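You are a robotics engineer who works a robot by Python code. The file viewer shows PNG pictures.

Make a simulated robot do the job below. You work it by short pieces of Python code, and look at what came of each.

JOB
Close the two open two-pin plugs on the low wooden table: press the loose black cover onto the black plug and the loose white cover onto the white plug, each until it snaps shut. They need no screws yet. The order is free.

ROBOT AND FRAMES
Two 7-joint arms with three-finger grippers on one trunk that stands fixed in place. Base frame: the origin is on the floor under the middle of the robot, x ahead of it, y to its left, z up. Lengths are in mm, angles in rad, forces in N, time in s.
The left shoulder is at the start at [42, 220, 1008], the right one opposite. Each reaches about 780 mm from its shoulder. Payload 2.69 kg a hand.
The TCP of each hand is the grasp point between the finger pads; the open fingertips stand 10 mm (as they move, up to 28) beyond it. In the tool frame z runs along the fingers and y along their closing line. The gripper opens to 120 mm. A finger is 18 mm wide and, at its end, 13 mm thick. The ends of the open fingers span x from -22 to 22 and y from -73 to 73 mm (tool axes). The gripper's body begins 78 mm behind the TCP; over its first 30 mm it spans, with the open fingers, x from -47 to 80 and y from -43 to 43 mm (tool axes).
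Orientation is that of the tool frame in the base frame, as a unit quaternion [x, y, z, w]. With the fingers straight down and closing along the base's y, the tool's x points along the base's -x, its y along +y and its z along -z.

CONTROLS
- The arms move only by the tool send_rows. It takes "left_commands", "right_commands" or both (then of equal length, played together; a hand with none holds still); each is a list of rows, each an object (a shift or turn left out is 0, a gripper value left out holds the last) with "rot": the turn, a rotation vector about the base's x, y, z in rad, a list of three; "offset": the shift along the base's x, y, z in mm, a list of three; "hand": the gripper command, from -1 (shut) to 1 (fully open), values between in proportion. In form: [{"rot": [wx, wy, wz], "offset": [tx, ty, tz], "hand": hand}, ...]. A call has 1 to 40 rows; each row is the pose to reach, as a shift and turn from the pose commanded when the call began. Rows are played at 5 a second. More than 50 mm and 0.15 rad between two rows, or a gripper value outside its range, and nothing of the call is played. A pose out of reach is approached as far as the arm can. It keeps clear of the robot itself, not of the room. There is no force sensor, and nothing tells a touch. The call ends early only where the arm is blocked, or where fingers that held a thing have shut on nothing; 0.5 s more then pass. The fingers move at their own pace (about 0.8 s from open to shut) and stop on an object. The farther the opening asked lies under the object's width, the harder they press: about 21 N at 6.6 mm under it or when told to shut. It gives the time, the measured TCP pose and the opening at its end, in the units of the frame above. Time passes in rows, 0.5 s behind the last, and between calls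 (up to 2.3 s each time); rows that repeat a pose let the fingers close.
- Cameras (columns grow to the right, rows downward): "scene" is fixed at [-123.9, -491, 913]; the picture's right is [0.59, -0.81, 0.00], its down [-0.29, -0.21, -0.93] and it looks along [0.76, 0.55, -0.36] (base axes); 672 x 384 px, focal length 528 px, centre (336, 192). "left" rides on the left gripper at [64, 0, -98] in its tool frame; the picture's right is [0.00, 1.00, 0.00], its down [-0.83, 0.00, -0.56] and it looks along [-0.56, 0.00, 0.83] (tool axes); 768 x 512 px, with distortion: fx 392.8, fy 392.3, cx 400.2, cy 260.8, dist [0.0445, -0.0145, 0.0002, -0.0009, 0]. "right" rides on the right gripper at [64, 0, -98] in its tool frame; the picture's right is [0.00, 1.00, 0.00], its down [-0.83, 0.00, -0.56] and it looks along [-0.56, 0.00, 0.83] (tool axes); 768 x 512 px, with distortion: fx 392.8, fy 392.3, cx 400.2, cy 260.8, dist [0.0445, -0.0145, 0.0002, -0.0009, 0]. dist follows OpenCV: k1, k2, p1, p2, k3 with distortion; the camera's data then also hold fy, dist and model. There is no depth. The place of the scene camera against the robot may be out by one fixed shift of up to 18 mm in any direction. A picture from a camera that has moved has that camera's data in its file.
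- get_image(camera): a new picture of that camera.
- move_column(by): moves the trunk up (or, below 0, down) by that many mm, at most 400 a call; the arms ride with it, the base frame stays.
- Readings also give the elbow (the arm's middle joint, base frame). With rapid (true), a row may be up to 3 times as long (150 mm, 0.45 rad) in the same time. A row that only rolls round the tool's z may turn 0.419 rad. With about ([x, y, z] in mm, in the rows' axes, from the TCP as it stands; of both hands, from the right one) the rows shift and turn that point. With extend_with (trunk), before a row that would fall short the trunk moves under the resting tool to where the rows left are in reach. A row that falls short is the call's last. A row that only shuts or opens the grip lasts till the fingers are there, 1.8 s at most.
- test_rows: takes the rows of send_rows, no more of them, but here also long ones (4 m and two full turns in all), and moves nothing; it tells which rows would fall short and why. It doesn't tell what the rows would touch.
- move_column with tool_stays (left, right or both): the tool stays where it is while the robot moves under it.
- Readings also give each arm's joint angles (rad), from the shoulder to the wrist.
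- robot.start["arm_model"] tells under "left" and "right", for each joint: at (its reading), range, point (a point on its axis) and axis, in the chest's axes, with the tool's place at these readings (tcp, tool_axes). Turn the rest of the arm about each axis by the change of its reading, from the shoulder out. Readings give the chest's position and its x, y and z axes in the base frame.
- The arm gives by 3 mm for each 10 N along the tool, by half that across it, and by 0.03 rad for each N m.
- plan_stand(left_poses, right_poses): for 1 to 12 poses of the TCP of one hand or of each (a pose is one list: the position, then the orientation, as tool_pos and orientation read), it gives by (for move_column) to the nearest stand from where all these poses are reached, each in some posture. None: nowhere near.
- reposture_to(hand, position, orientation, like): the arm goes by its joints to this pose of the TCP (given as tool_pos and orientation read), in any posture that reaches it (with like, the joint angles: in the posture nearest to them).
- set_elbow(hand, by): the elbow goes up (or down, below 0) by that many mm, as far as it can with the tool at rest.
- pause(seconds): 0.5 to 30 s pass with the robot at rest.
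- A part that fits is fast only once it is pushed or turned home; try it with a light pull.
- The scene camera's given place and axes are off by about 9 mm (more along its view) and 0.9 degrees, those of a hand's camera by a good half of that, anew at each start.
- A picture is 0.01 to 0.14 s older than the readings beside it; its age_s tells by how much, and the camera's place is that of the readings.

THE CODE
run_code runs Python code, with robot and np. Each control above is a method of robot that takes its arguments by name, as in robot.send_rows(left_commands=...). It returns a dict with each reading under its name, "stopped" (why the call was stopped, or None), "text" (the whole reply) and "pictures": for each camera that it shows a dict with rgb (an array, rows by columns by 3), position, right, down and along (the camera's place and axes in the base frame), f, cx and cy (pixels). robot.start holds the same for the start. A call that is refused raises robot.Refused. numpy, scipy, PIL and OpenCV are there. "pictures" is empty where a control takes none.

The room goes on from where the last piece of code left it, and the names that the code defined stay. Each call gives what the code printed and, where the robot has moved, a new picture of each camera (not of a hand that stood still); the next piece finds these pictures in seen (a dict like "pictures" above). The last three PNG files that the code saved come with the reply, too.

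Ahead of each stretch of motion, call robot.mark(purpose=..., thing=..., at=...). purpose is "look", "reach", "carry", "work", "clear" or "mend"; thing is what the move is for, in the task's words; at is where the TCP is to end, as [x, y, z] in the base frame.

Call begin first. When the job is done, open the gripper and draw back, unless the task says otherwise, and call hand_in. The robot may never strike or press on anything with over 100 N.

Request:
begin()

```text
The code runs in /workdir/runs/start0.
t: 0.0
left_tool_pos: [467.1, 41.3, 792.3]
left_orientation: [0.0, 1.0, 0.0, 0.0]
left_finger_gap: 119.8
left_joint angles: [2.552, -0.024, 0.63, 1.422, -0.63, -0.944, 0.812]
left_elbow: [295.2, 195.8, 1152.2]
right_tool_pos: [376.0, -342.8, 795.3]
right_orientation: [0.001, 1.0, 0.0, 0.001]
right_finger_gap: 119.9
right_joint angles: [2.932, 0.159, -0.318, 1.981, 0.098, -0.55, -0.435]
right_elbow: [224.9, -271.4, 1230.8]
trunk travel left (down, up): [-375.0, 63.0]
chest position: [23.5, 0.4, 1016.7]
chest axes: [[0.9268, 0.0, -0.3757], [0.0, 1.0, 0.0], [0.3757, 0.0, 0.9268]]
at 0 s; pictures: scene, right, left
```

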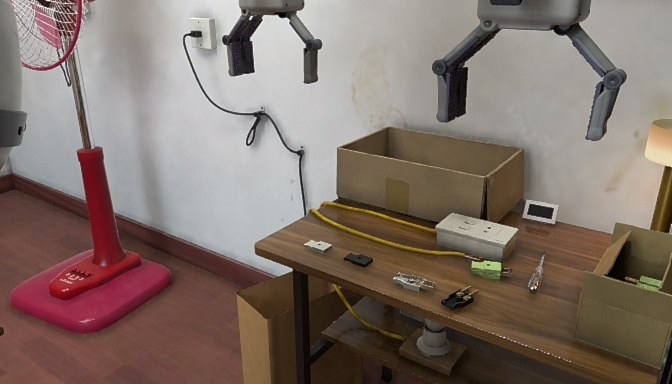

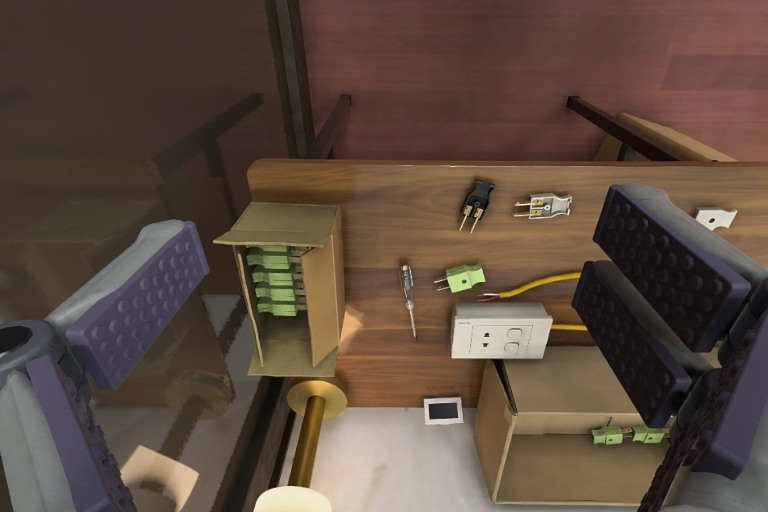

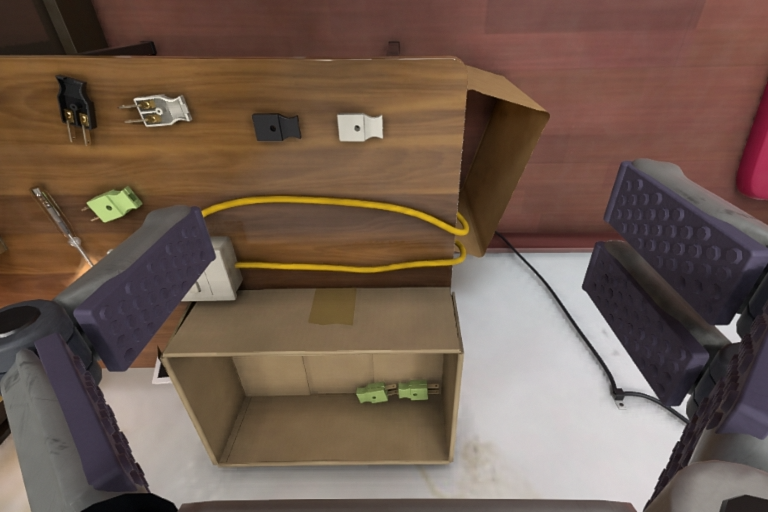

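```python
import cv2, json
from PIL import Image
print(robot.start.keys())
P=robot.start['pictures']
for k,p in P.items():
    print(k,{a:b for a,b in p.items() if a!='rgb'})
print(robot.start['arm_model'])
def crop(p,box,s,name):
    im=Image.fromarray(p['rgb']).crop(box)
    im=im.resize((im.width*s,im.height*s),Image.BICUBIC); im.save(name)
crop(P['left'],(30,60,230,160),6,'a.png')
crop(P['left'],(230,80,410,170),6,'b.png')
crop(P['right'],(430,165,600,305),6,'c.png')
```

```text
dict_keys(['stopped', 'text', 't', 'left_tool_pos', 'left_orientation', 'left_finger_gap', 'left_joint angles', 'left_elbow', 'right_tool_pos', 'right_orientation', 'right_finger_gap', 'right_joint angles', 'right_elbow', 'trunk travel left (down, up)', 'chest position', 'chest axes', 'pictures', 'arm_model'])
scene {'position': array([-123.9, -491. ,  913. ]), 'right': array([ 0.5864, -0.81  ,  0.    ]), 'down': array([-0.2897, -0.2097, -0.9339]), 'along': array([ 0.7565,  0.5476, -0.3576]), 'f': 527.5, 'cx': 336.0, 'cy': 192.0, 'age_s': 0.041}
right {'position': array([ 311.7, -343.2,  892.7]), 'right': array([-5.e-03,  1.e+00, -7.e-04]), 'down': array([0.8306, 0.0045, 0.5569]), 'along': array([ 0.5569,  0.0022, -0.8306]), 'f': 392.8, 'cx': 400.2, 'cy': 260.8, 'fy': 392.3, 'dist': array([ 0.0445, -0.0145,  0.0002, -0.0009,  0.    ]), 'model': 'radial', 'age_s': 0.051}
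left {'position': array([402.6,  38.9, 891.1]), 'right': array([4.3e-03, 1.0e+00, 1.0e-04]), 'down': array([ 0.8308, -0.0036,  0.5565]), 'along': array([ 0.5565, -0.0023, -0.8308]), 'f': 392.8, 'cx': 400.2, 'cy': 260.8, 'fy': 392.3, 'dist': array([ 0.0445, -0.0145,  0.0002, -0.0009,  0.    ]), 'model': 'radial', 'age_s': 0.038}
{'left': {'at': [2.55185, -0.02531, 0.63094, 1.42297, -0.62954, -0.9437, 0.81071], 'range': [[-1.15192, 2.96706], [-0.40143, 2.56563], [-2.56563, 2.56563], [0.03491, 2.51327], [-2.86234, 2.86234], [-2.00713, 2.00713], [-3.00197, 3.00197]], 'point': [[20.0, 154.2, 0.0], [20.0, 220.2, 0.0], [68.6, 218.0, 72.6], [200.7, 196.2, 228.9], [276.9, 147.4, 225.3], [411.7, 40.1, 164.3], [432.4, 40.1, 113.3]], 'axis': [[0.0, -1.0, 0.0], [-0.8311, 0.0, 0.5561], [-0.5559, 0.0253, -0.8308], [0.5016, 0.8073, -0.311], [-0.7375, 0.5869, 0.334], [-0.6717, -0.6889, -0.2724], [-0.3759, 0.0, 0.9267]], 'slides': [False, False, False, False, False, False, False], 'tcp': [494.5, 40.1, -40.0], 'tool_axes': [[-0.9267, 0.0001, -0.3759], [0.0001, 1.0, 0.0], [0.3759, 0.0, -0.9267]]}, 'right': {'at': [2.9325, 0.15917, -0.31835, 1.98165, 0.09826, -0.5496, -0.43459], 'range': [[-1.15192, 2.96706], [-0.40143, 2.56563], [-2.56563, 2.56563], [0.03491, 2.51327], [-2.86234, 2.86234], [-2.00713, 2.00713], [-3.00197, 3.00197]], 'point': [[20.0, -154.2, 0.0], [20.0, -220.2, 0.0], [37.9, -234.1, 84.4], [105.7, -275.1, 274.3], [186.8, -301.7, 244.0], [325.8, -341.9, 132.4], [346.6, -341.9, 81.4]], 'axis': [[0.0, -1.0, 0.0], [0.9782, 0.0, -0.2075], [0.2049, -0.1585, 0.9659], [0.3374, 0.9377, 0.0824], [0.7605, -0.22, -0.6109], [-0.3902, -0.9069, -0.1592], [0.3775, 0.0001, -0.926]], 'slides': [False, False, False, False, False, False, False], 'tcp': [409.0, -341.9, -71.7], 'tool_axes': [[-0.926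, 0.0004, -0.3775], [0.0003, 1.0, 0.0003], [0.3775, 0.0001, -0.926]]}}
at 0 s; pictures: a.png, b.png, c.png
```

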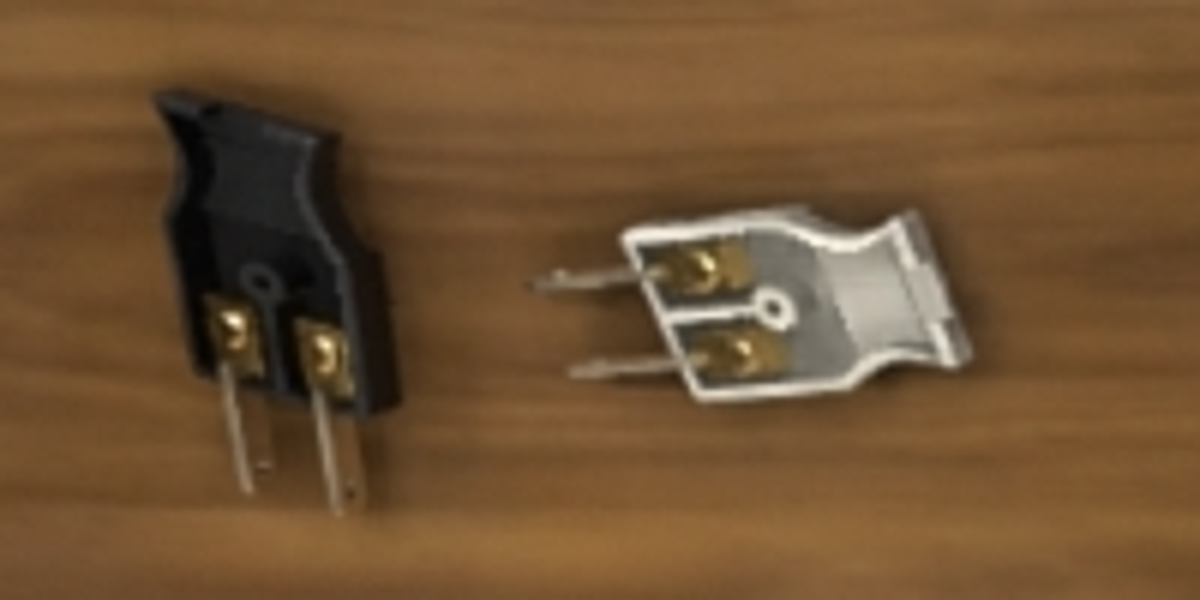

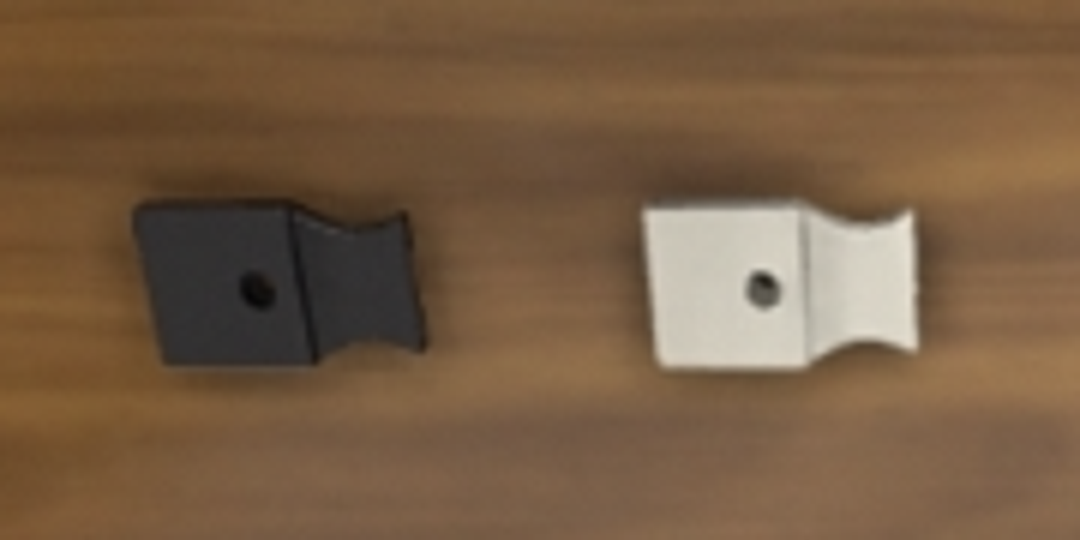

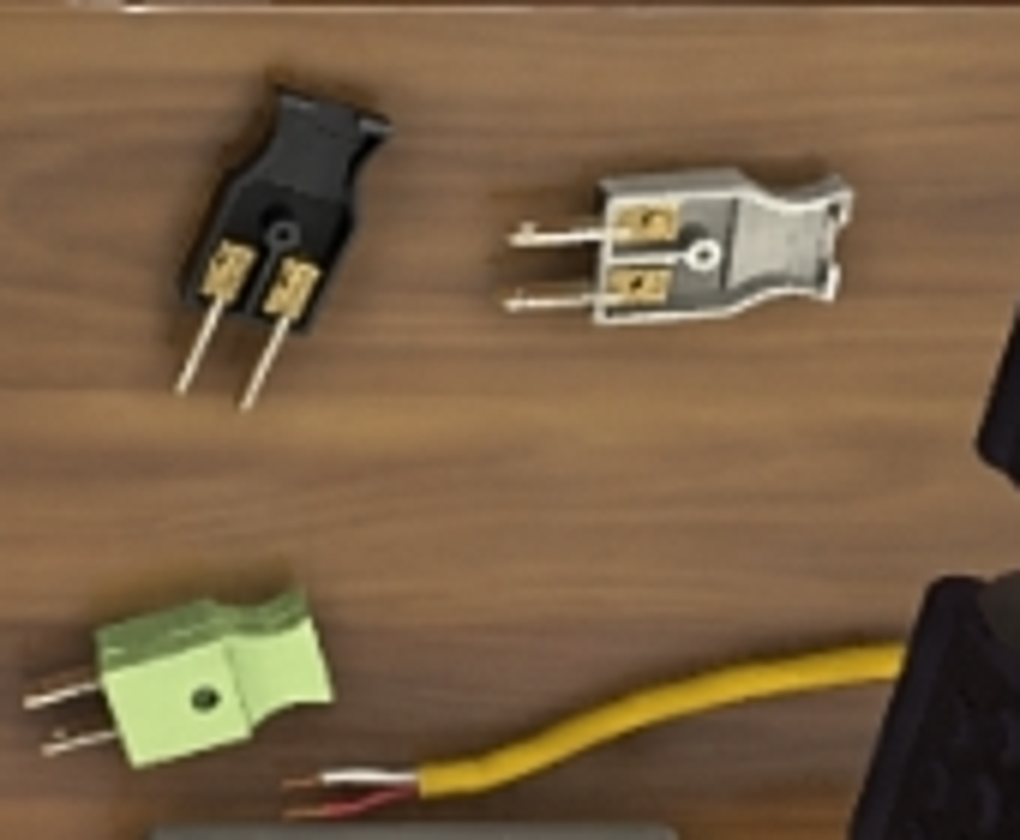

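```python
from scipy.spatial.transform import Rotation as Rot
from scipy.optimize import least_squares
def K(p): return np.array([[p['f'],0,p['cx']],[0,p.get('fy',p['f']),p['cy']],[0,0,1.]])
def D(p): return np.array(p.get('dist',np.zeros(5)),float)
def Rm(p):
    R=np.array([p['right'],p['down'],p['along']],float)
    u,s,v=np.linalg.svd(R); return u@v
def ray(p,uv):
    n=cv2.undistortPoints(np.array([[uv]],float),K(p),D(p))[0,0]
    d=Rm(p).T@np.array([n[0],n[1],1]); return np.array(p['position'],float),d/np.linalg.norm(d)
def proj(p,X):
    X=np.atleast_2d(np.array(X,float)); Xc=(X-np.array(p['position']))@Rm(p).T
    return cv2.projectPoints(Xc,np.zeros(3),np.zeros(3),K(p),D(p))[0][:,0]
def onz(p,uv,z):
    o,d=ray(p,uv); return o+d*(z-o[2])/d[2]
def tri(obs):
    A=np.zeros((3,3));b=np.zeros(3)
    for p,uv in obs:
        o,d=ray(p,uv);M=np.eye(3)-np.outer(d,d);A+=M;b+=M@o
    X=np.linalg.solve(A,b)
    return X.round(1),[ (proj(p,X)[0]-uv).round(1) for p,uv in obs]
L0,R0,S0=P['left'],P['right'],P['scene']
def c2(x,y,box,s): return (box[0]+(x+.5)/s-.5,box[1]+(y+.5)/s-.5)
ba=(30,60);bb=(230,80);bc=(430,165)
print('white hole',tri([(L0,c2(772,309,ba,6)),(R0,c2(703,255,bc,6))]))
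print('black hole',tri([(L0,c2(260,283,ba,6)),(R0,c2(282,234,bc,6))]))
print('white corner',tri([(L0,c2(698,400,ba,6)),(R0,c2(598,321,bc,6))]))
print('white pin',tri([(L0,c2(570,374,ba,6)),(R0,c2(503,305,bc,6))]))
crop(S0,(290,220,520,320),5,'a.png')
crop(R0,(670,180,768,250),8,'b.png')
crop(L0,(60,170,170,240),8,'c.png')
```

```text
white hole (array([ 495.3, -185.1,  508.6]), [array([-0.3,  3.8]), array([ 1. , -3.1])])
black hole (array([ 491.9, -260.2,  508.1]), [array([-0.2,  3.4]), array([ 0.8, -2.8])])
white corner (array([ 508.8, -201.2,  508.6]), [array([-0.3,  3.4]), array([ 0.8, -2.8])])
white pin (array([ 505.1, -219. ,  509.1]), [array([-0.3,  3.6]), array([ 0.9, -3. ])])
at 0 s; pictures: a.png, b.png, c.png
```

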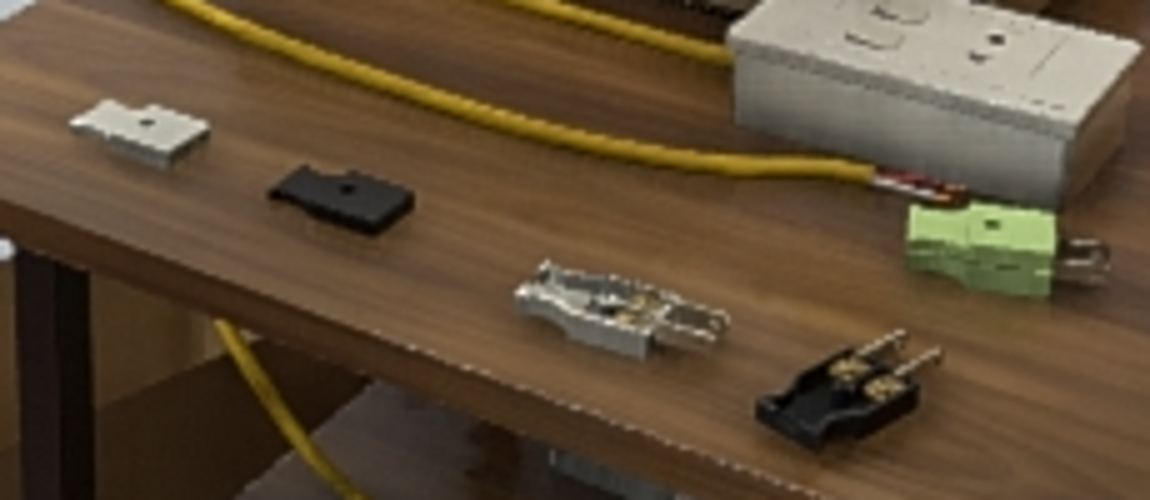

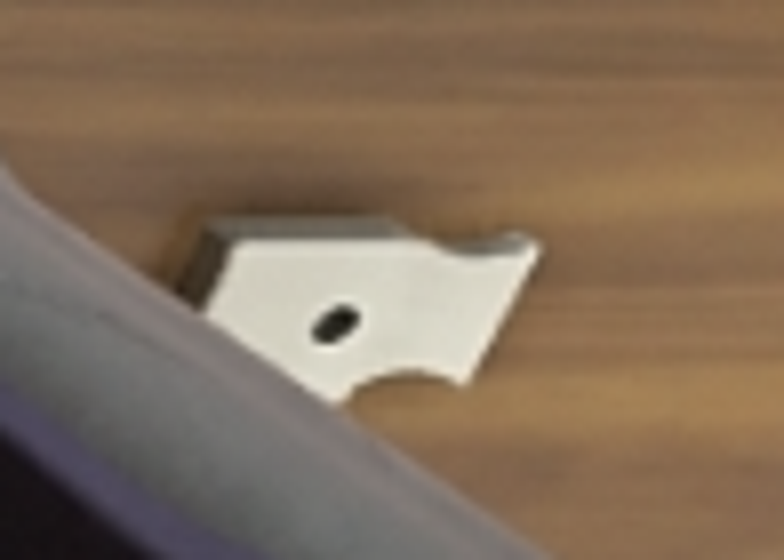

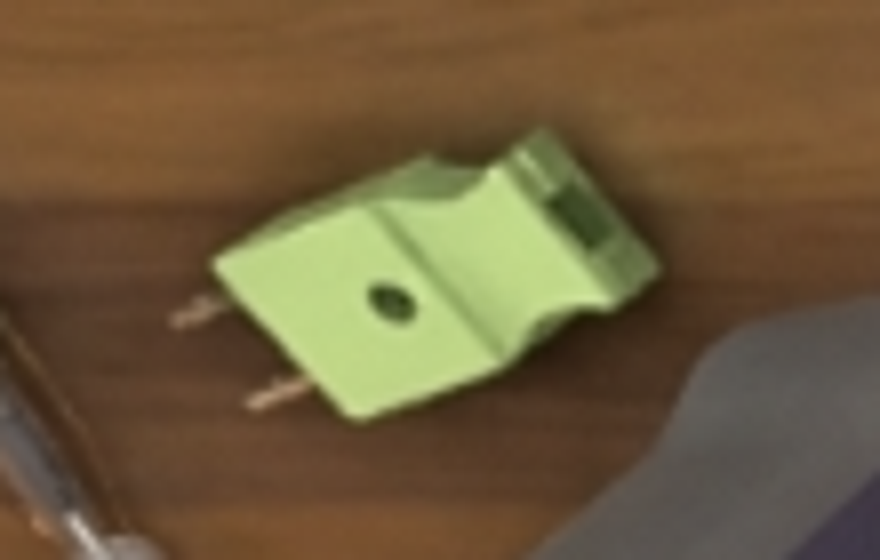

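```python
bs=(290,220)
pts={'whole':[(L0,c2(772,309,ba,6)),(R0,c2(703,255,bc,6))],
'bhole':[(L0,c2(260,283,ba,6)),(R0,c2(282,234,bc,6))],
'wc':[(L0,c2(764,289,bb,6)),(R0,c2(336,325,(670,180),8)),(S0,c2(148,122,bs,5))],
'bc':[(L0,c2(258,290,bb,6)),(S0,c2(347,188,bs,5))],
'green':[(L0,c2(392,303,(60,170),8)),(R0,c2(205,698,bc,6)),(S0,c2(992,224,bs,5))]}
for k,o in pts.items(): print(k,tri(o), tri(o[:2])[0])
z=505
for n,l in {'wcov':[(644,208),(659,366),(803,206),(808,366),(913,209),(917,351),(764,289)],'bcov':[(135,212),(163,364),(291,207),(315,363),(405,214),(423,350),(258,290)]}.items():
    print(n); print(np.array([onz(L0,c2(*q,bb,6),z) for q in l]).round(1))
z=508.5
print(np.array([onz(L0,c2(*q,ba,6),z) for q in [(620,235),(697,402),(893,218),(950,366),(772,309)]]).round(1))
print(np.array([onz(R0,c2(*q,bc,6),z) for q in [(604,195),(595,323),(853,190),(836,299),(703,255)]]).round(1))
print(np.array([onz(R0,c2(*q,bc,6),z) for q in [(185,300),(305,335),(280,92),(392,125),(282,234)]]).round(1))
```

```text
whole (array([ 495.3, -185.1,  508.6]), [array([-0.3,  3.8]), array([ 1. , -3.1])]) [ 495.3 -185.1  508.6]
bhole (array([ 491.9, -260.2,  508.1]), [array([-0.2,  3.4]), array([ 0.8, -2.8])]) [ 491.9 -260.2  508.1]
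wc (array([509. ,  -2.9, 510.8]), [array([-0.3,  3.7]), array([ 6.8, -3.6]), array([2.4, 1.3])]) [511.1  -4.  506.3]
bc (array([505.1, -80.8, 514.1]), [array([-0.1,  0.2]), array([-0.1,  0.1])]) [505.1 -80.8 514.1]
green (array([ 587.5, -263.4,  520.4]), [array([-2.5,  3.1]), array([ 3.3, -1.4]), array([0.9, 1.7])]) [ 589.8 -265.7  515.1]
wcov
[[494.8 -21.  505. ]
 [519.4 -20.9 505. ]
 [494.5   4.  505. ]
 [519.4   3.3 505. ]
 [494.9  21.2 505. ]
 [517.   21.1 505. ]
 [507.1  -3.  505. ]]
bcov
[[ 495.6 -100.4  505. ]
 [ 519.2 -101.1  505. ]
 [ 494.8  -76.   505. ]
 [ 519.   -76.6  505. ]
 [ 495.7  -58.4  505. ]
 [ 516.8  -58.8  505. ]
 [ 507.4  -83.6  505. ]]
[[ 481.6 -202.3  508.5]
 [ 506.  -200.1  508.5]
 [ 478.8 -161.2  508.5]
 [ 500.3 -159.5  508.5]
 [ 492.  -183.7  508.5]]
[[ 487.4 -205.1  508.5]
 [ 512.7 -201.9  508.5]
 [ 486.4 -161.9  508.5]
 [ 507.7 -159.6  508.5]
 [ 499.  -185.3  508.5]]
[[ 508.2 -276.8  508.5]
 [ 515.3 -254.2  508.5]
 [ 468.3 -264.2  508.5]
 [ 474.3 -244.1  508.5]
 [ 495.  -260.8  508.5]]
at 0 s; pictures: none, as the robot has not moved
```

```python
def Rdown(deg):
    a=np.radians(deg); x=np.array([np.cos(a),np.sin(a),0]); z=np.array([0,0,-1.]); y=np.cross(z,x)
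    return Rot.from_matrix(np.c_[x,y,z])
def pose(p,deg): return list(map(float,p))+list(map(float,Rdown(deg).as_quat()))
W=[pose((509,-8,525),90),pose((495,-190,530),96),pose((495,-190,600),96),pose((509,-8,600),90)]
B=[pose((509,-89,525),90),pose((497,-262,530),164),pose((497,-262,600),164),pose((509,-89,600),90)]
for n,kw in [('L white',dict(left_poses=W)),('R black',dict(right_poses=B)),('R both',dict(right_poses=W+B)),('L both',dict(left_poses=W+B))]:
    try: print(n,robot.plan_stand(**kw)['text'])
    except Exception as e: print(n,e)
```

```text
L white by: None
R black by: -200.0
R both by: -300.0
L both by: None
at 0 s; pictures: scene
```

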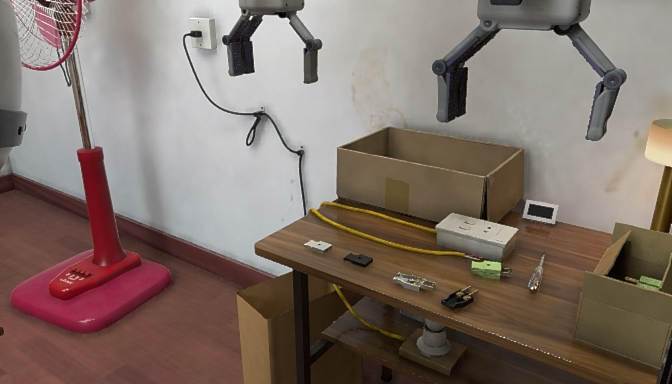

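```python
state=dict(robot.start)
def cur(h='right'): return np.array(state[h+'_tool_pos'],float),Rot.from_quat(state[h+'_orientation'])
def hv(gap): return float(np.clip(gap/60-1,-1,1))
def ease(n): 
    t=np.arange(1,n+1)/n; return 0.5*(t+t*t*(3-2*t))
def rows_to(h,pos,deg=None,n=None,hand=None,step=35):
    p,R=cur(h); d=np.array(pos,float)-p
    w=(Rdown(deg)*R.inv()).as_rotvec() if deg is not None else np.zeros(3)
    if n is None: n=int(max(2,np.ceil(np.linalg.norm(d)/step),np.ceil(np.linalg.norm(w)/0.115)))
    out=[]
    for s in ease(n):
        r={'offset':(d*s).tolist(),'rot':(w*s).tolist()}
        if hand is not None: r['hand']=hand
        out.append(r)
    return out
rr=rows_to('right',(480,-120,795),90,n=14,hand=hv(50))
ll=rows_to('left',(400,300,800),None,n=14)
print(robot.test_rows(left_commands=ll,right_commands=rr)['text'])
for q in W+B: print(np.round(q,2),robot.plan_stand(right_poses=[q])['text'])
```

```text
every row is in reach
[509.    -8.   525.     0.71   0.71   0.     0.  ] by: -300.0
[ 495.   -190.    530.      0.67    0.74    0.      0.  ] by: -200.0
[ 495.   -190.    600.      0.67    0.74    0.      0.  ] by: -100.0
[509.    -8.   600.     0.71   0.71   0.     0.  ] by: -300.0
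[509.   -89.   525.     0.71   0.71   0.     0.  ] by: -200.0
[ 4.97e+02 -2.62e+02  5.30e+02  1.40e-01  9.90e-01  0.00e+00  0.00e+00] by: -200.0
[ 4.97e+02 -2.62e+02  6.00e+02  1.40e-01  9.90e-01  0.00e+00  0.00e+00] by: -100.0
[509.   -89.   600.     0.71   0.71   0.     0.  ] by: -200.0
at 0 s; pictures: scene
```

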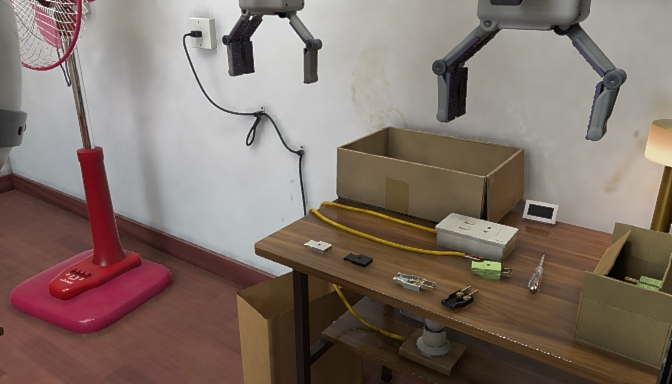

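```python
shots=[dict(p=R0,pos=np.array(state['right_tool_pos']),q=np.array(state['right_orientation']),gap=state['right_finger_gap'])]
def upd(r,show=True):
    state.update({k:v for k,v in r.items() if k!='pictures'})
    if show: print(r['text'])
    return r
def shot():
    r=robot.get_image(camera='right'); upd(r,False)
    shots.append(dict(p=r['pictures']['right'],pos=np.array(state['right_tool_pos']),q=np.array(state['right_orientation']),gap=state['right_finger_gap']))
    print('shot',len(shots)-1,shots[-1]['pos'],shots[-1]['q'],shots[-1]['gap']); return shots[-1]['p']
robot.mark(purpose='reach',thing='loose white cover',at=[450,-240,795])
rr=rows_to('right',(450,-240,795),140,n=9)
ll=rows_to('left',(380,300,900),None,n=9)
r=upd(robot.send_rows(left_commands=ll,right_commands=rr))
shot()
```

```text
t: 2.3
left_tool_pos: [380.3, 300.8, 897.8]
left_orientation: [0.001, 1.0, -0.001, 0.002]
left_finger_gap: 119.8
left_joint angles: [2.957, 0.97, 0.675, 1.934, -1.096, -1.41, 0.681]
left_elbow: [157.1, 451.6, 1147.5]
right_tool_pos: [449.2, -238.8, 792.9]
right_orientation: [0.343, 0.939, 0.001, 0.0]
right_finger_gap: 119.9
right_joint angles: [2.758, -0.197, -0.253, 1.726, 0.48, -0.74, 0.279]
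right_elbow: [259.9, -170.1, 1196.7]
left joints allow a turn about the tool's z of: [3.665, -2.269]
right joints allow a turn about the tool's z of: [1.222, -4.363]
trunk travel left (down, up): [-375.0, 63.0]
chest position: [22.4, -0.5, 1016.1]
chest axes: [[0.9275, 0.0001, -0.3737], [-0.0001, 1.0, 0.0001], [0.3737, -0.0001, 0.9275]]
shot 1 [ 449.2 -238.8  792.9] [0.343 0.939 0.001 0.   ] 119.9
at 2 s; pictures: scene, right, left
```

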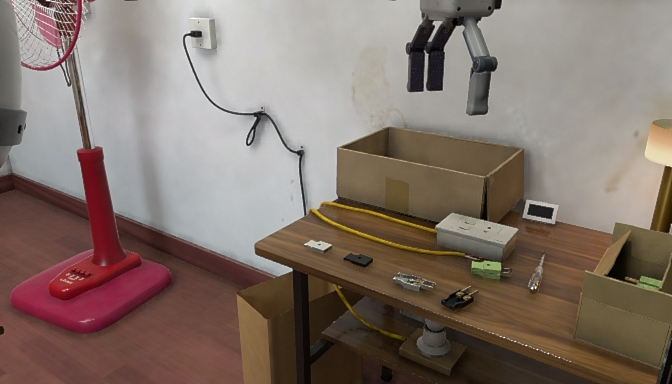

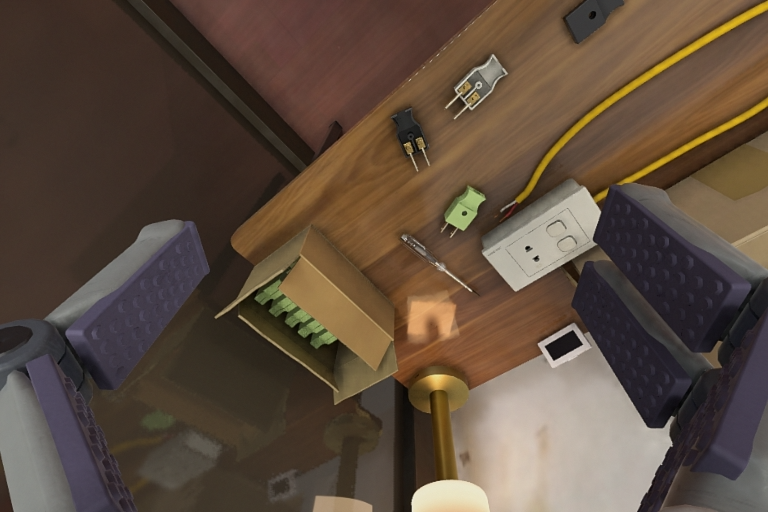

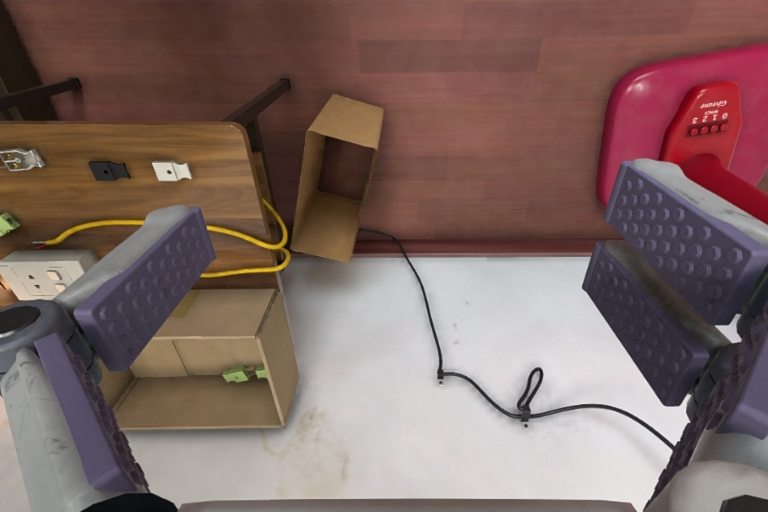

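```python
S1=seen['scene']; L1=seen['left']
robot.mark(purpose='reach',thing='loose white cover',at=[450,-240,623])
r=upd(robot.move_column(by=-170))
p=shot()
```

```text
t: 4.9
left_tool_pos: [380.0, 299.2, 729.6]
left_orientation: [0.0, 1.0, 0.0, 0.002]
left_finger_gap: 119.8
left_joint angles: [2.972, 1.183, 1.098, 2.077, -1.222, -1.649, 0.841]
left_elbow: [183.2, 481.2, 918.1]
right_tool_pos: [442.8, -239.1, 594.0]
right_orientation: [0.341, 0.939, -0.016, -0.043]
right_finger_gap: 119.9
right_joint angles: [2.964, -0.279, -0.316, 1.822, 0.627, -0.752, 0.148]
right_elbow: [299.9, -148.5, 1010.0]
trunk travel left (down, up): [-205.0, 233.0]
chest position: [61.1, -0.1, 848.8]
chest axes: [[0.8015, 0.0, -0.598], [0.0, 1.0, 0.0], [0.598, 0.0, 0.8015]]
shot 2 [ 442.8 -239.1  594. ] [ 0.341  0.939 -0.016 -0.043] 119.9
at 5 s; pictures: scene, right, left
```

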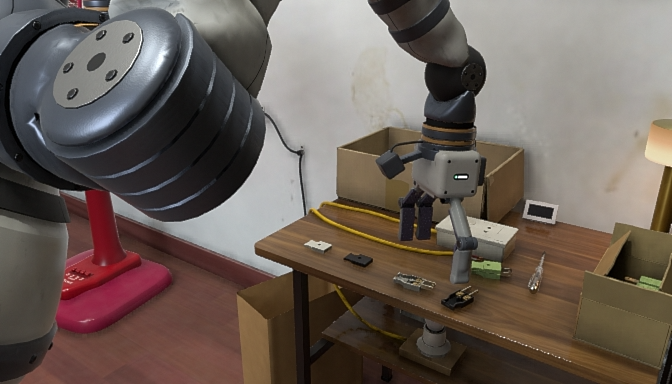

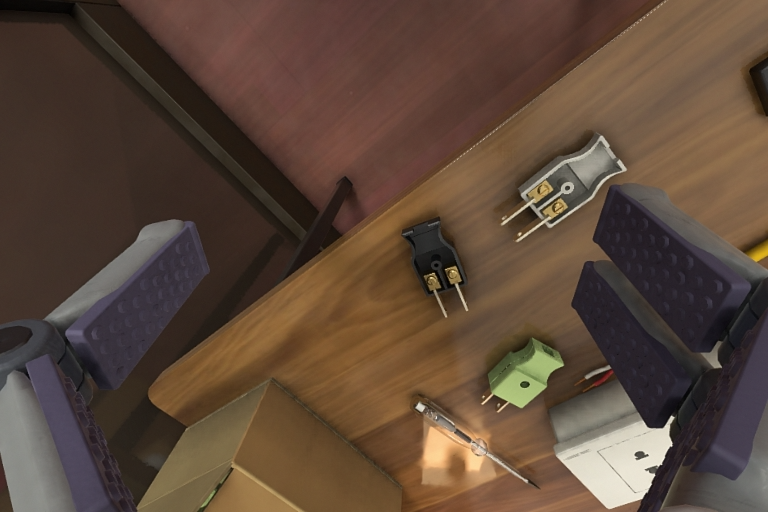

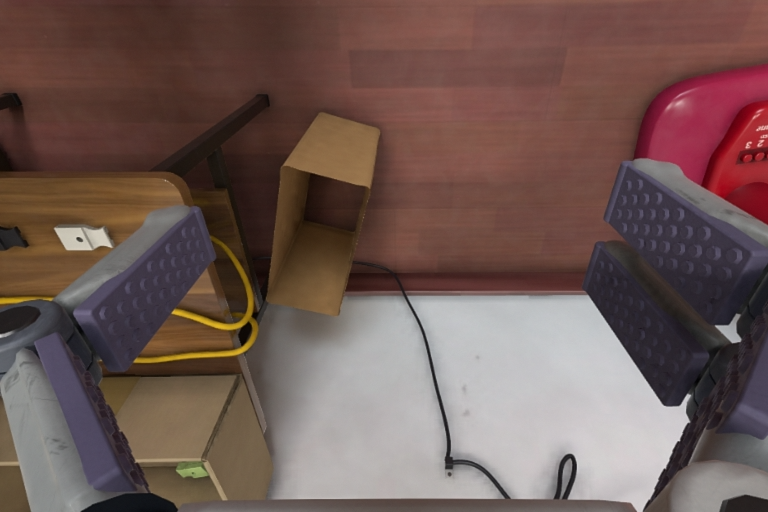

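```python
S2=seen['scene']; L2=seen['left']
print(robot.plan_stand(right_poses=W+B)['text'])
for tgt,dg in [((509,-8,590),90),((509,-8,525),90),((509,-89,525),90),((497,-262,530),164),((497,-262,590),164)]:
    print(tgt,robot.test_rows(right_commands=rows_to('right',tgt,dg))['text'])
crop(p,(490,120,640,250),7,'a.png')
crop(p,(380,205,490,325),8,'b.png')
crop(p,(470,325,580,425),8,'c.png')
```

```text
by: -100.0
(509, -8, 590) right hand would fall short: row 3, 4, 5, 6, 7, 8 (row 3: the arm would meet the robot's body; short by 6.0 mm and 0.017 rad; another posture of the arm reaches the last pose; with extend_with the robot looks for a place from which the rows are in reach)
(509, -8, 525) right hand would fall short: row 7 (row 7: the arm would meet the robot's body; short by 5.0 mm and 0.017 rad; another posture of the arm reaches the last pose; with extend_with the robot looks for a place from which the rows are in reach)
(509, -89, 525) every row is in reach
(497, -262, 530) every row is in reach
(497, -262, 590) every row is in reach
at 5 s; pictures: scene, a.png, b.png, c.png
```

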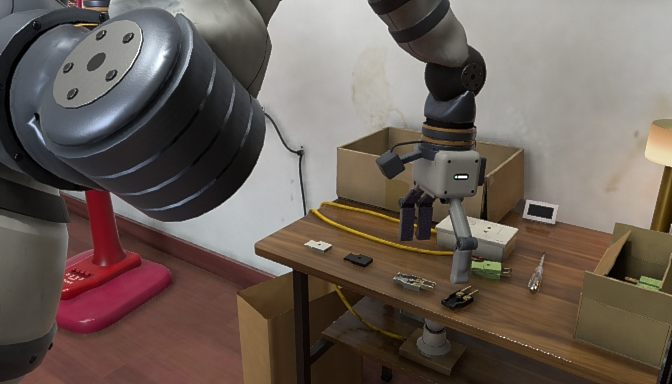

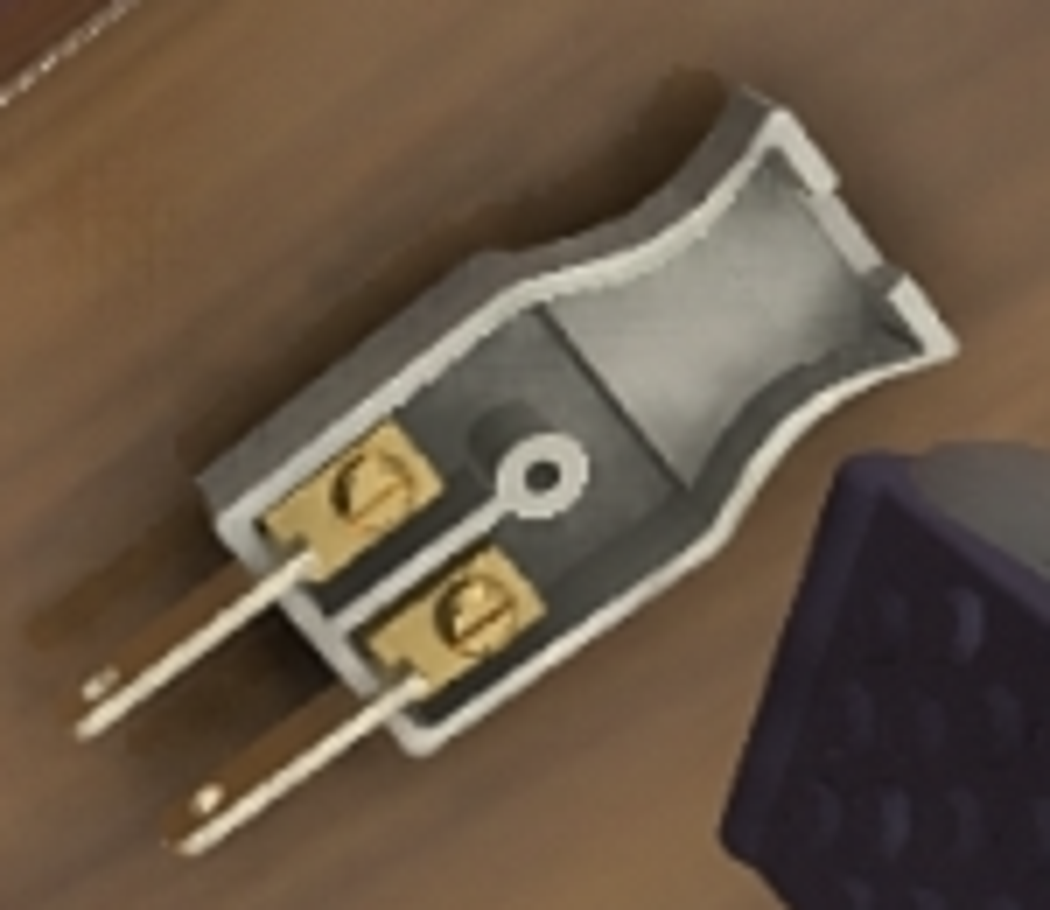

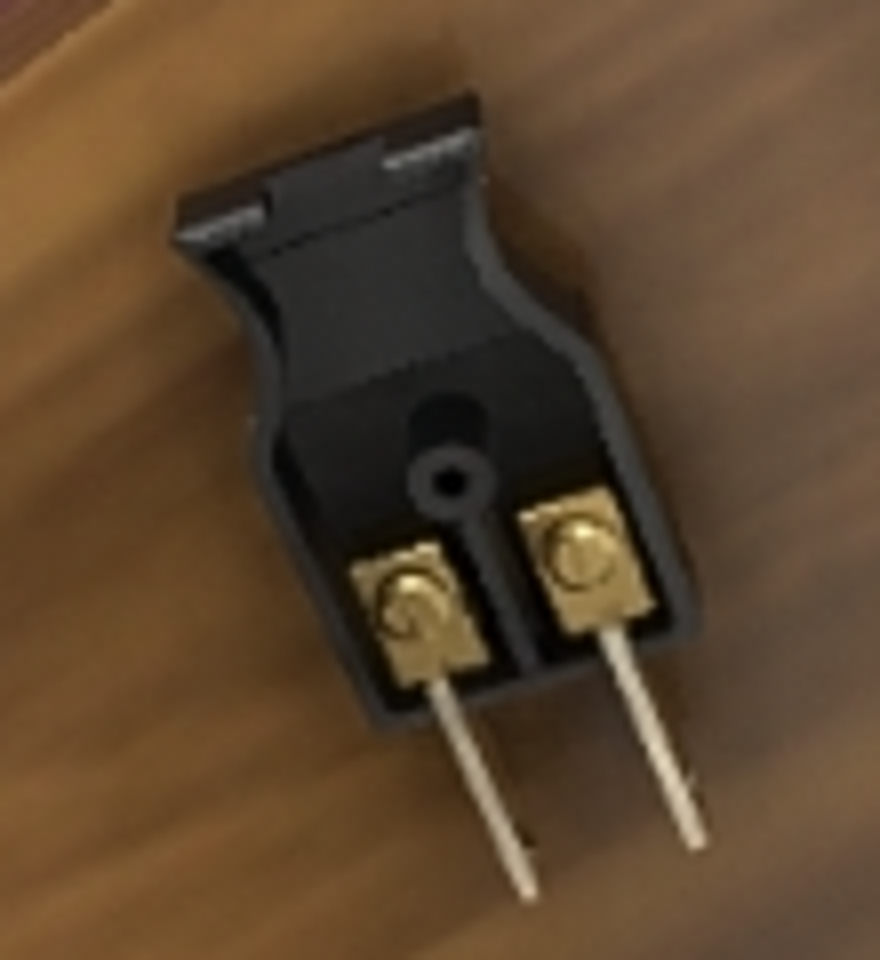

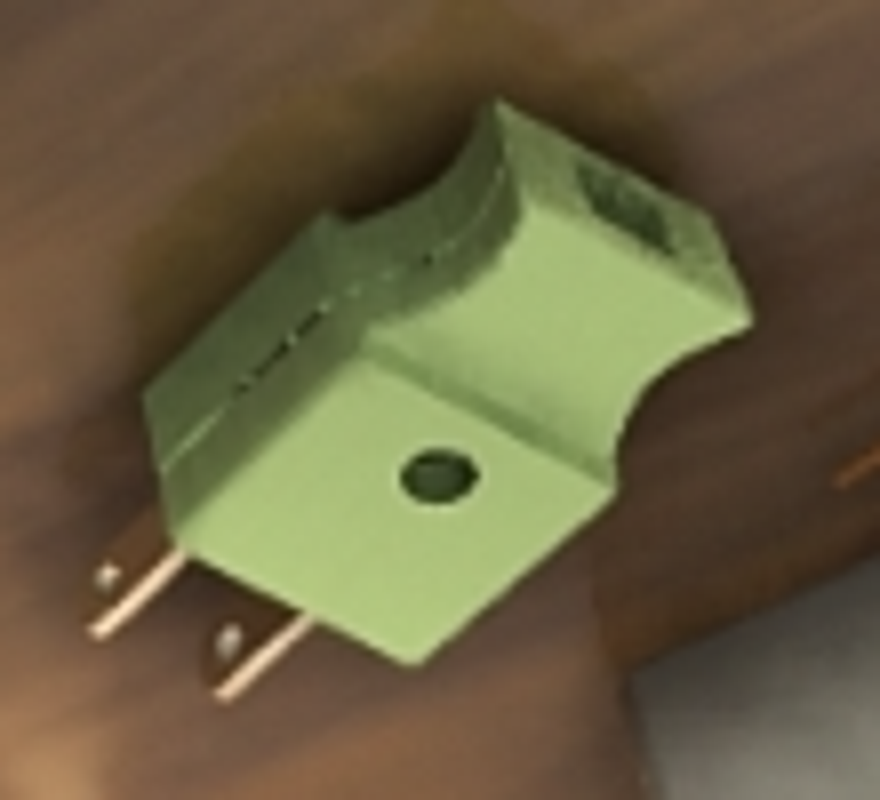

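```python
AM=robot.start['arm_model']['right']
def fk(q,cp=None,ca=None):
    cp=np.array(state['chest position'] if cp is None else cp); ca=np.array(state['chest axes'] if ca is None else ca)
    R=np.eye(3);t=np.zeros(3);pts=[]
    for i in range(7):
        a=np.array(AM['axis'][i]);a/=np.linalg.norm(a);pt=np.array(AM['point'][i])
        pts.append(R@pt+t)
        Ri=Rot.from_rotvec(a*(q[i]-AM['at'][i])).as_matrix()
        t=R@(pt-Ri@pt)+t;R=R@Ri
    return ca.T@(R@np.array(AM['tcp'])+t)+cp, ca.T@R@np.array(AM['tool_axes']).T, np.array(pts)@ca+cp
q0=np.array(state['right_joint angles']); print(fk(q0))
def ik(pos,deg,q3,**kw):
    Rt=Rdown(deg).as_matrix()
    def f(q):
        p_,R_,_=fk(q,**kw); return np.r_[(p_-pos)/100,Rot.from_matrix(R_@Rt.T).as_rotvec(),q[2]-q3]
    s=least_squares(f,q0); return s.x,s.cost,fk(s.x,**kw)[2][3]
for pos,dg in [((509,-8,590),90),((509,-8,525),90),((495,-190,530),96),((509,-89,525),90),((497,-262,530),164),((443,-239,594),140)]:
    print(pos,dg)
    for q3 in (-.3,-.6,-.9,-1.2,-1.5):
        q,c,e=ik(np.array(pos),dg,q3); print('  ',q.round(2),round(c,5),e.round())
```

```text
(array([ 444.76325812, -239.72707919,  594.83122483]), array([[-0.763613  ,  0.63948491, -0.08915599],
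       [ 0.64214671,  0.76658121, -0.00163853],
       [ 0.06729693, -0.05843857, -0.99601056]]), array([[  77.13      , -154.3       ,  836.84      ],
       [  77.13      , -220.3       ,  836.84      ],
       [ 138.47741192, -196.28087122,  894.25603111],
       [ 301.69791338, -148.55992609, 1010.10886746],
       [ 370.25360803, -173.97094883,  956.65511281],
       [ 464.42679172, -239.35508431,  814.35926509],
       [ 459.52375938, -239.45175157,  759.49935359]]))
(509, -8, 590) 90
   [ 2.81 -0.76 -0.3   1.29  0.82 -1.01  1.56] 0.0 [271. -25. 937.]
   [ 2.71 -0.91 -0.6   1.29  1.08 -1.15  1.44] 0.0 [257.  -1. 908.]
   [ 2.56 -1.   -0.9   1.29  1.28 -1.27  1.39] 0.0 [249.  12. 881.]
   [ 2.39 -1.05 -1.2   1.29  1.42 -1.39  1.36] 0.0 [244.  19. 856.]
   [ 2.2  -1.07 -1.5   1.29  1.55 -1.49  1.35] 0.0 [241.  22. 832.]
(509, -8, 525) 90
   [ 2.63 -0.73 -0.3   1.23  0.77 -0.87  1.59] 0.0 [291. -32. 903.]
   [ 2.54 -0.87 -0.6   1.23  1.07 -1.    1.46] 0.0 [274.  -8. 879.]
   [ 2.4  -0.96 -0.9   1.23  1.28 -1.13  1.4 ] 0.0 [262.   6. 853.]
   [ 2.23 -1.02 -1.2   1.23  1.44 -1.24  1.38] 0.0 [253.  13. 829.]
   [ 2.05 -1.04 -1.5   1.23  1.58 -1.34  1.37] 0.0 [247.  16. 806.]
(495, -190, 530) 96
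   [ 2.74 -0.37 -0.3   1.62  0.79 -0.66  0.97] 0.0 [ 328. -121.  951.]
   [ 2.62 -0.59 -0.6   1.62  1.16 -0.87  0.76] 0.0 [317. -72. 916.]
   [ 2.46 -0.73 -0.9   1.62  1.39 -1.07  0.69] 0.0 [306. -43. 876.]
   [ 2.26 -0.81 -1.2   1.62  1.55 -1.24  0.67] 0.0 [297. -28. 838.]
   [ 2.06 -0.84 -1.5   1.62  1.68 -1.39  0.68] 0.0 [289. -22. 802.]
(509, -89, 525) 90
   [ 2.68 -0.6  -0.3   1.43  0.81 -0.78  1.34] 0.0 [308. -63. 924.]
   [ 2.58 -0.77 -0.6   1.43  1.13 -0.94  1.19] 0.0 [291. -29. 894.]
   [ 2.42 -0.88 -0.9   1.43  1.34 -1.1   1.13] 0.0 [279. -10. 862.]
   [ 2.24 -0.95 -1.2   1.43  1.5  -1.23  1.1 ] 0.0 [269.   0. 833.]
   [ 2.05 -0.97 -1.5   1.43  1.63 -1.36  1.1 ] 0.0 [262.   4. 804.]
(497, -262, 530) 164
   [ 2.73 -0.15 -0.3   1.6   0.61 -0.61 -0.27] 0.0 [ 341. -186.  958.]
   [ 2.62 -0.38 -0.6   1.6   1.07 -0.81 -0.55] 0.0 [ 340. -128.  925.]
   [ 2.46 -0.54 -0.9   1.6   1.35 -1.03 -0.65] 0.0 [335. -91. 883.]
   [ 2.26 -0.63 -1.2   1.6   1.54 -1.23 -0.68] 0.0 [328. -70. 839.]
   [ 2.06 -0.67 -1.5   1.6   1.7  -1.41 -0.67] 0.0 [320. -63. 797.]
(443, -239, 594) 140
   [ 3.01 -0.29 -0.3   1.92  0.75 -0.63  0.03] 0.0 [ 293. -146. 1019.]
   [ 2.86 -0.56 -0.6   1.92  1.15 -0.9  -0.24] 0.0 [294. -78. 973.]
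   [ 2.66 -0.73 -0.9   1.92  1.36 -1.14 -0.33] 0.0 [293. -42. 922.]
   [ 2.44 -0.82 -1.2   1.92  1.49 -1.33 -0.36] 0.0 [291. -24. 876.]
   [ 2.21 -0.86 -1.5   1.92  1.6  -1.5  -0.37] 0.0 [289. -18. 834.]
at 5 s; pictures: none, as the robot has not moved
```

```python
def chest(by):
    # rough extrapolation
    ang=np.arcsin(.598)+(-by)*(np.arcsin(.598)-np.arcsin(.3737))/170*0.75
    return dict(cp=[61+(-by)*0.15,0,848.8+by],ca=[[np.cos(ang),0,-np.sin(ang)],[0,1,0],[np.sin(ang),0,np.cos(ang)]])
for by in (0,-100):
  print('BY',by)
  for pos,dg in [((509,-8,590),90),((509,-8,525),90),((495,-190,530),96),((497,-262,530),164),((443,-239,594),140)]:
    print(pos,dg)
    for q3 in (0,.3,.6,.9):
        q,c,e=ik(np.array(pos),dg,q3,**chest(by)); print('  ',q.round(2),round(c,5),e.round())
```

```text
BY 0
(509, -8, 590) 90
   [ 2.85 -0.57 -0.    1.29  0.43 -0.89  1.77] 0.0 [291. -63. 960.]
   [ 2.81 -0.35  0.3   1.29 -0.08 -0.85  2.08] 0.0 [ 316. -112.  968.]
   [ 2.71 -0.14  0.6   1.29 -0.58 -0.93  2.38] 0.0 [ 339. -162.  953.]
   [ 2.56  0.01  0.9   1.29  2.16  1.09 -0.57] 0.0 [ 357. -202.  920.]
(509, -8, 525) 90
   [ 2.67 -0.55  0.    1.23  0.34 -0.76  1.82] 0.0 [313. -68. 921.]
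   [ 2.63 -0.34  0.3   1.23 -0.2  -0.75  2.15] 0.0 [ 336. -115.  923.]
   [ 2.54 -0.15  0.6   1.23 -0.72 -0.85  2.44] 0.0 [ 355. -161.  906.]
   [ 2.4   0.    0.9   1.23  2.03  1.03 -0.53] 0.0 [ 367. -199.  873.]
(495, -190, 530) 96
   [ 2.78 -0.1  -0.    1.62  0.11 -0.52  1.46] 0.0 [ 336. -191.  969.]
   [ 2.74  0.18  0.3   1.62 -0.65 -0.61  2.02] 0.0 [ 339. -265.  958.]
   [ 2.62  0.42  0.6   1.62 -1.1  -0.82  2.29] 0.0 [ 337. -323.  924.]
   [ 2.46  0.57  0.9   1.62  1.78  1.04 -0.76] 0.0 [ 330. -359.  882.]
(497, -262, 530) 164
   [ 2.78  0.13  0.    1.6  -0.14 -0.53  0.29] 0.0 [ 336. -259.  967.]
   [ 2.73  0.4   0.3   1.6  -0.8  -0.67  0.75] 0.0 [ 325. -327.  949.]
   [ 2.62  0.61  0.6   1.6  -1.16 -0.88  0.95] 0.0 [ 313. -375.  913.]
   [ 2.46  0.75  0.9   1.6  -1.39 -1.07  1.02] 0.0 [ 303. -403.  875.]
(443, -239, 594) 140
   [ 3.06  0.08  0.    1.92 -0.13 -0.5   0.76] 0.0 [ 289. -244. 1037.]
   [ 3.01  0.44  0.3   1.92 -0.89 -0.7   1.37] 0.0 [ 283. -337. 1009.]
   [ 2.86  0.7   0.6   1.92 -1.22 -0.96  1.57] 0.0 [ 277. -395.  960.]
   [ 2.66  0.85  0.9   1.92 -1.39 -1.18  1.64] 0.0 [ 273. -424.  913.]
BY -100
(509, -8, 590) 90
   [ 3.23 -0.59 -0.    1.33  0.51 -1.11  1.72] 0.0 [262. -58. 908.]
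   [ 3.19 -0.36  0.3   1.33  0.07 -1.04  1.99] 0.0 [ 286. -110.  923.]
   [ 3.09 -0.14  0.6   1.33 -0.38 -1.08  2.29] 0.0 [ 314. -163.  915.]
   [ 2.93  0.02  0.9   1.33 -0.77 -1.21  2.51] 0.0 [ 341. -205.  886.]
(509, -8, 525) 90
   [ 3.1  -0.61  0.    1.37  0.52 -0.95  1.71] 0.0 [281. -54. 883.]
   [ 3.06 -0.37  0.3   1.37  0.01 -0.88  2.03] 0.0 [ 308. -108.  896.]
   [ 2.95 -0.14  0.6   1.37 -0.5  -0.94  2.36] 0.0 [ 336. -164.  883.]
   [ 2.79  0.03  0.9   1.37 -0.92 -1.11  2.59] 0.0 [ 359. -207.  850.]
(495, -190, 530) 96
   [ 3.19 -0.11 -0.    1.73  0.13 -0.7   1.44] 0.0 [ 300. -188.  937.]
   [ 3.14  0.2   0.3   1.73 -0.52 -0.77  1.94] 0.0 [ 306. -271.  926.]
   [ 3.02  0.45  0.6   1.73 -0.94 -0.97  2.23] 0.0 [ 312. -334.  888.]
   [ 2.84  0.62  0.9   1.73 -1.19 -1.18  2.36] 0.0 [ 317. -371.  843.]
(497, -262, 530) 164
   [ 3.19  0.15  0.    1.72 -0.17 -0.72  0.31] 0.0 [ 300. -264.  935.]
   [ 3.14  0.45  0.3   1.72 -0.73 -0.86  0.73] 0.0 [ 293. -339.  910.]
   [ 3.01  0.67  0.6   1.72 -1.06 -1.07  0.93] 0.0 [ 289. -389.  868.]
   [ 2.84  0.81  0.9   1.72 -1.26 -1.25  1.02] 0.0 [ 288. -416.  826.]
(443, -239, 594) 140
   [ 3.47  0.09  0.    1.95 -0.11 -0.77  0.74] 0.0 [ 236. -245.  988.]
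   [ 3.41  0.45  0.3   1.95 -0.69 -0.93  1.23] 0.0 [ 238. -340.  958.]
   [ 3.27  0.71  0.6   1.95 -0.99 -1.16  1.47] 0.0 [ 246. -398.  908.]
   [ 3.07  0.86  0.9   1.95 -1.16 -1.35  1.58] 0.0 [ 255. -427.  861.]
at 5 s; pictures: none, as the robot has not moved
```

```python
q1,_,_=ik(np.array((509,-15,600)),90,0.65)
print(q1)
for s in np.linspace(0,1,9):
    p_,R_,pts_=fk(q0+(q1-q0)*s); print(p_.round(),R_[:,2].round(2),pts_[3].round())
print(robot.test_rows(right_commands=rows_to('right',(509,-8,580),90,n=20))['text'])
```

```text
[ 2.71747659 -0.09323827  0.65        1.31193488 -0.64822612 -0.95691747
  2.40651158]
[ 445. -240.  595.] [-0.09 -0.   -1.  ] [ 302. -149. 1010.]
[ 441. -208.  582.] [-0.16  0.   -0.99] [ 308. -152. 1003.]
[ 439. -178.  573.] [-0.21 -0.01 -0.98] [ 314. -155.  996.]
[ 441. -149.  567.] [-0.23 -0.02 -0.97] [ 319. -158.  989.]
[ 446. -121.  566.] [-0.23 -0.04 -0.97] [ 324. -162.  982.]
[456. -93. 568.] [-0.2  -0.05 -0.98] [ 329. -165.  975.]
[470. -66. 574.] [-0.15 -0.04 -0.99] [ 333. -169.  969.]
[488. -40. 585.] [-0.08 -0.03 -1.  ] [ 337. -172.  963.]
[509. -15. 600.] [-0.  0. -1.] [ 340. -176.  957.]
right hand would fall short: row 10, 11, 12, 13, 14, 15, 16, 17, 18, 19, 20 (row 10: the arm would meet the robot's body; short by 11.0 mm and 0.035 rad; another posture of the arm reaches the last pose; with extend_with the robot looks for a place from which the rows are in reach)
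at 5 s; pictures: scene
```

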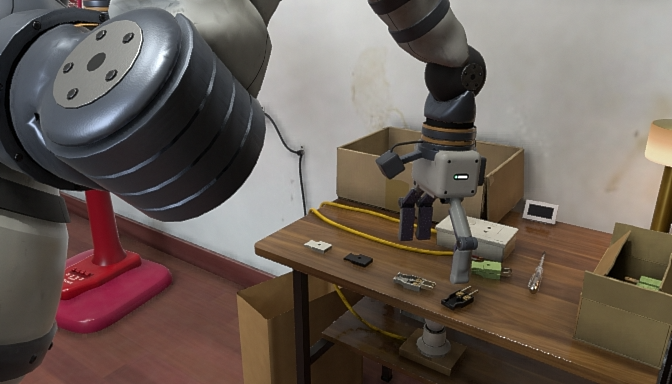

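```python
robot.mark(purpose='reach',thing='loose white cover',at=[509,-12,600])
try:
    r=upd(robot.reposture_to(hand='right',position=[509,-12,600],orientation=Rdown(90).as_quat().tolist(),like=q1.tolist()))
    p=shot()
except robot.Refused as e: print('refused',e)
```

```text
t: 7.5
left_tool_pos: [380.0, 299.2, 729.5]
left_orientation: [0.0, 1.0, 0.0, 0.002]
left_finger_gap: 119.8
left_joint angles: [2.971, 1.183, 1.096, 2.077, -1.223, -1.648, 0.841]
left_elbow: [183.2, 479.7, 919.5]
right_tool_pos: [510.0, -11.0, 600.0]
right_orientation: [0.707, 0.707, 0.001, -0.001]
right_finger_gap: 119.9
right_joint angles: [2.698, -0.084, 0.679, 1.299, -0.684, -0.972, 2.426]
right_elbow: [337.6, -177.5, 952.2]
trunk travel left (down, up): [-205.0, 233.0]
chest position: [59.8, 0.9, 848.7]
chest axes: [[0.8019, 0.0, -0.5975], [0.0, 1.0, 0.0], [0.5975, 0.0, 0.8019]]
shot 3 [510. -11. 600.] [ 0.707  0.707  0.001 -0.001] 119.9
at 8 s; pictures: scene, right
```

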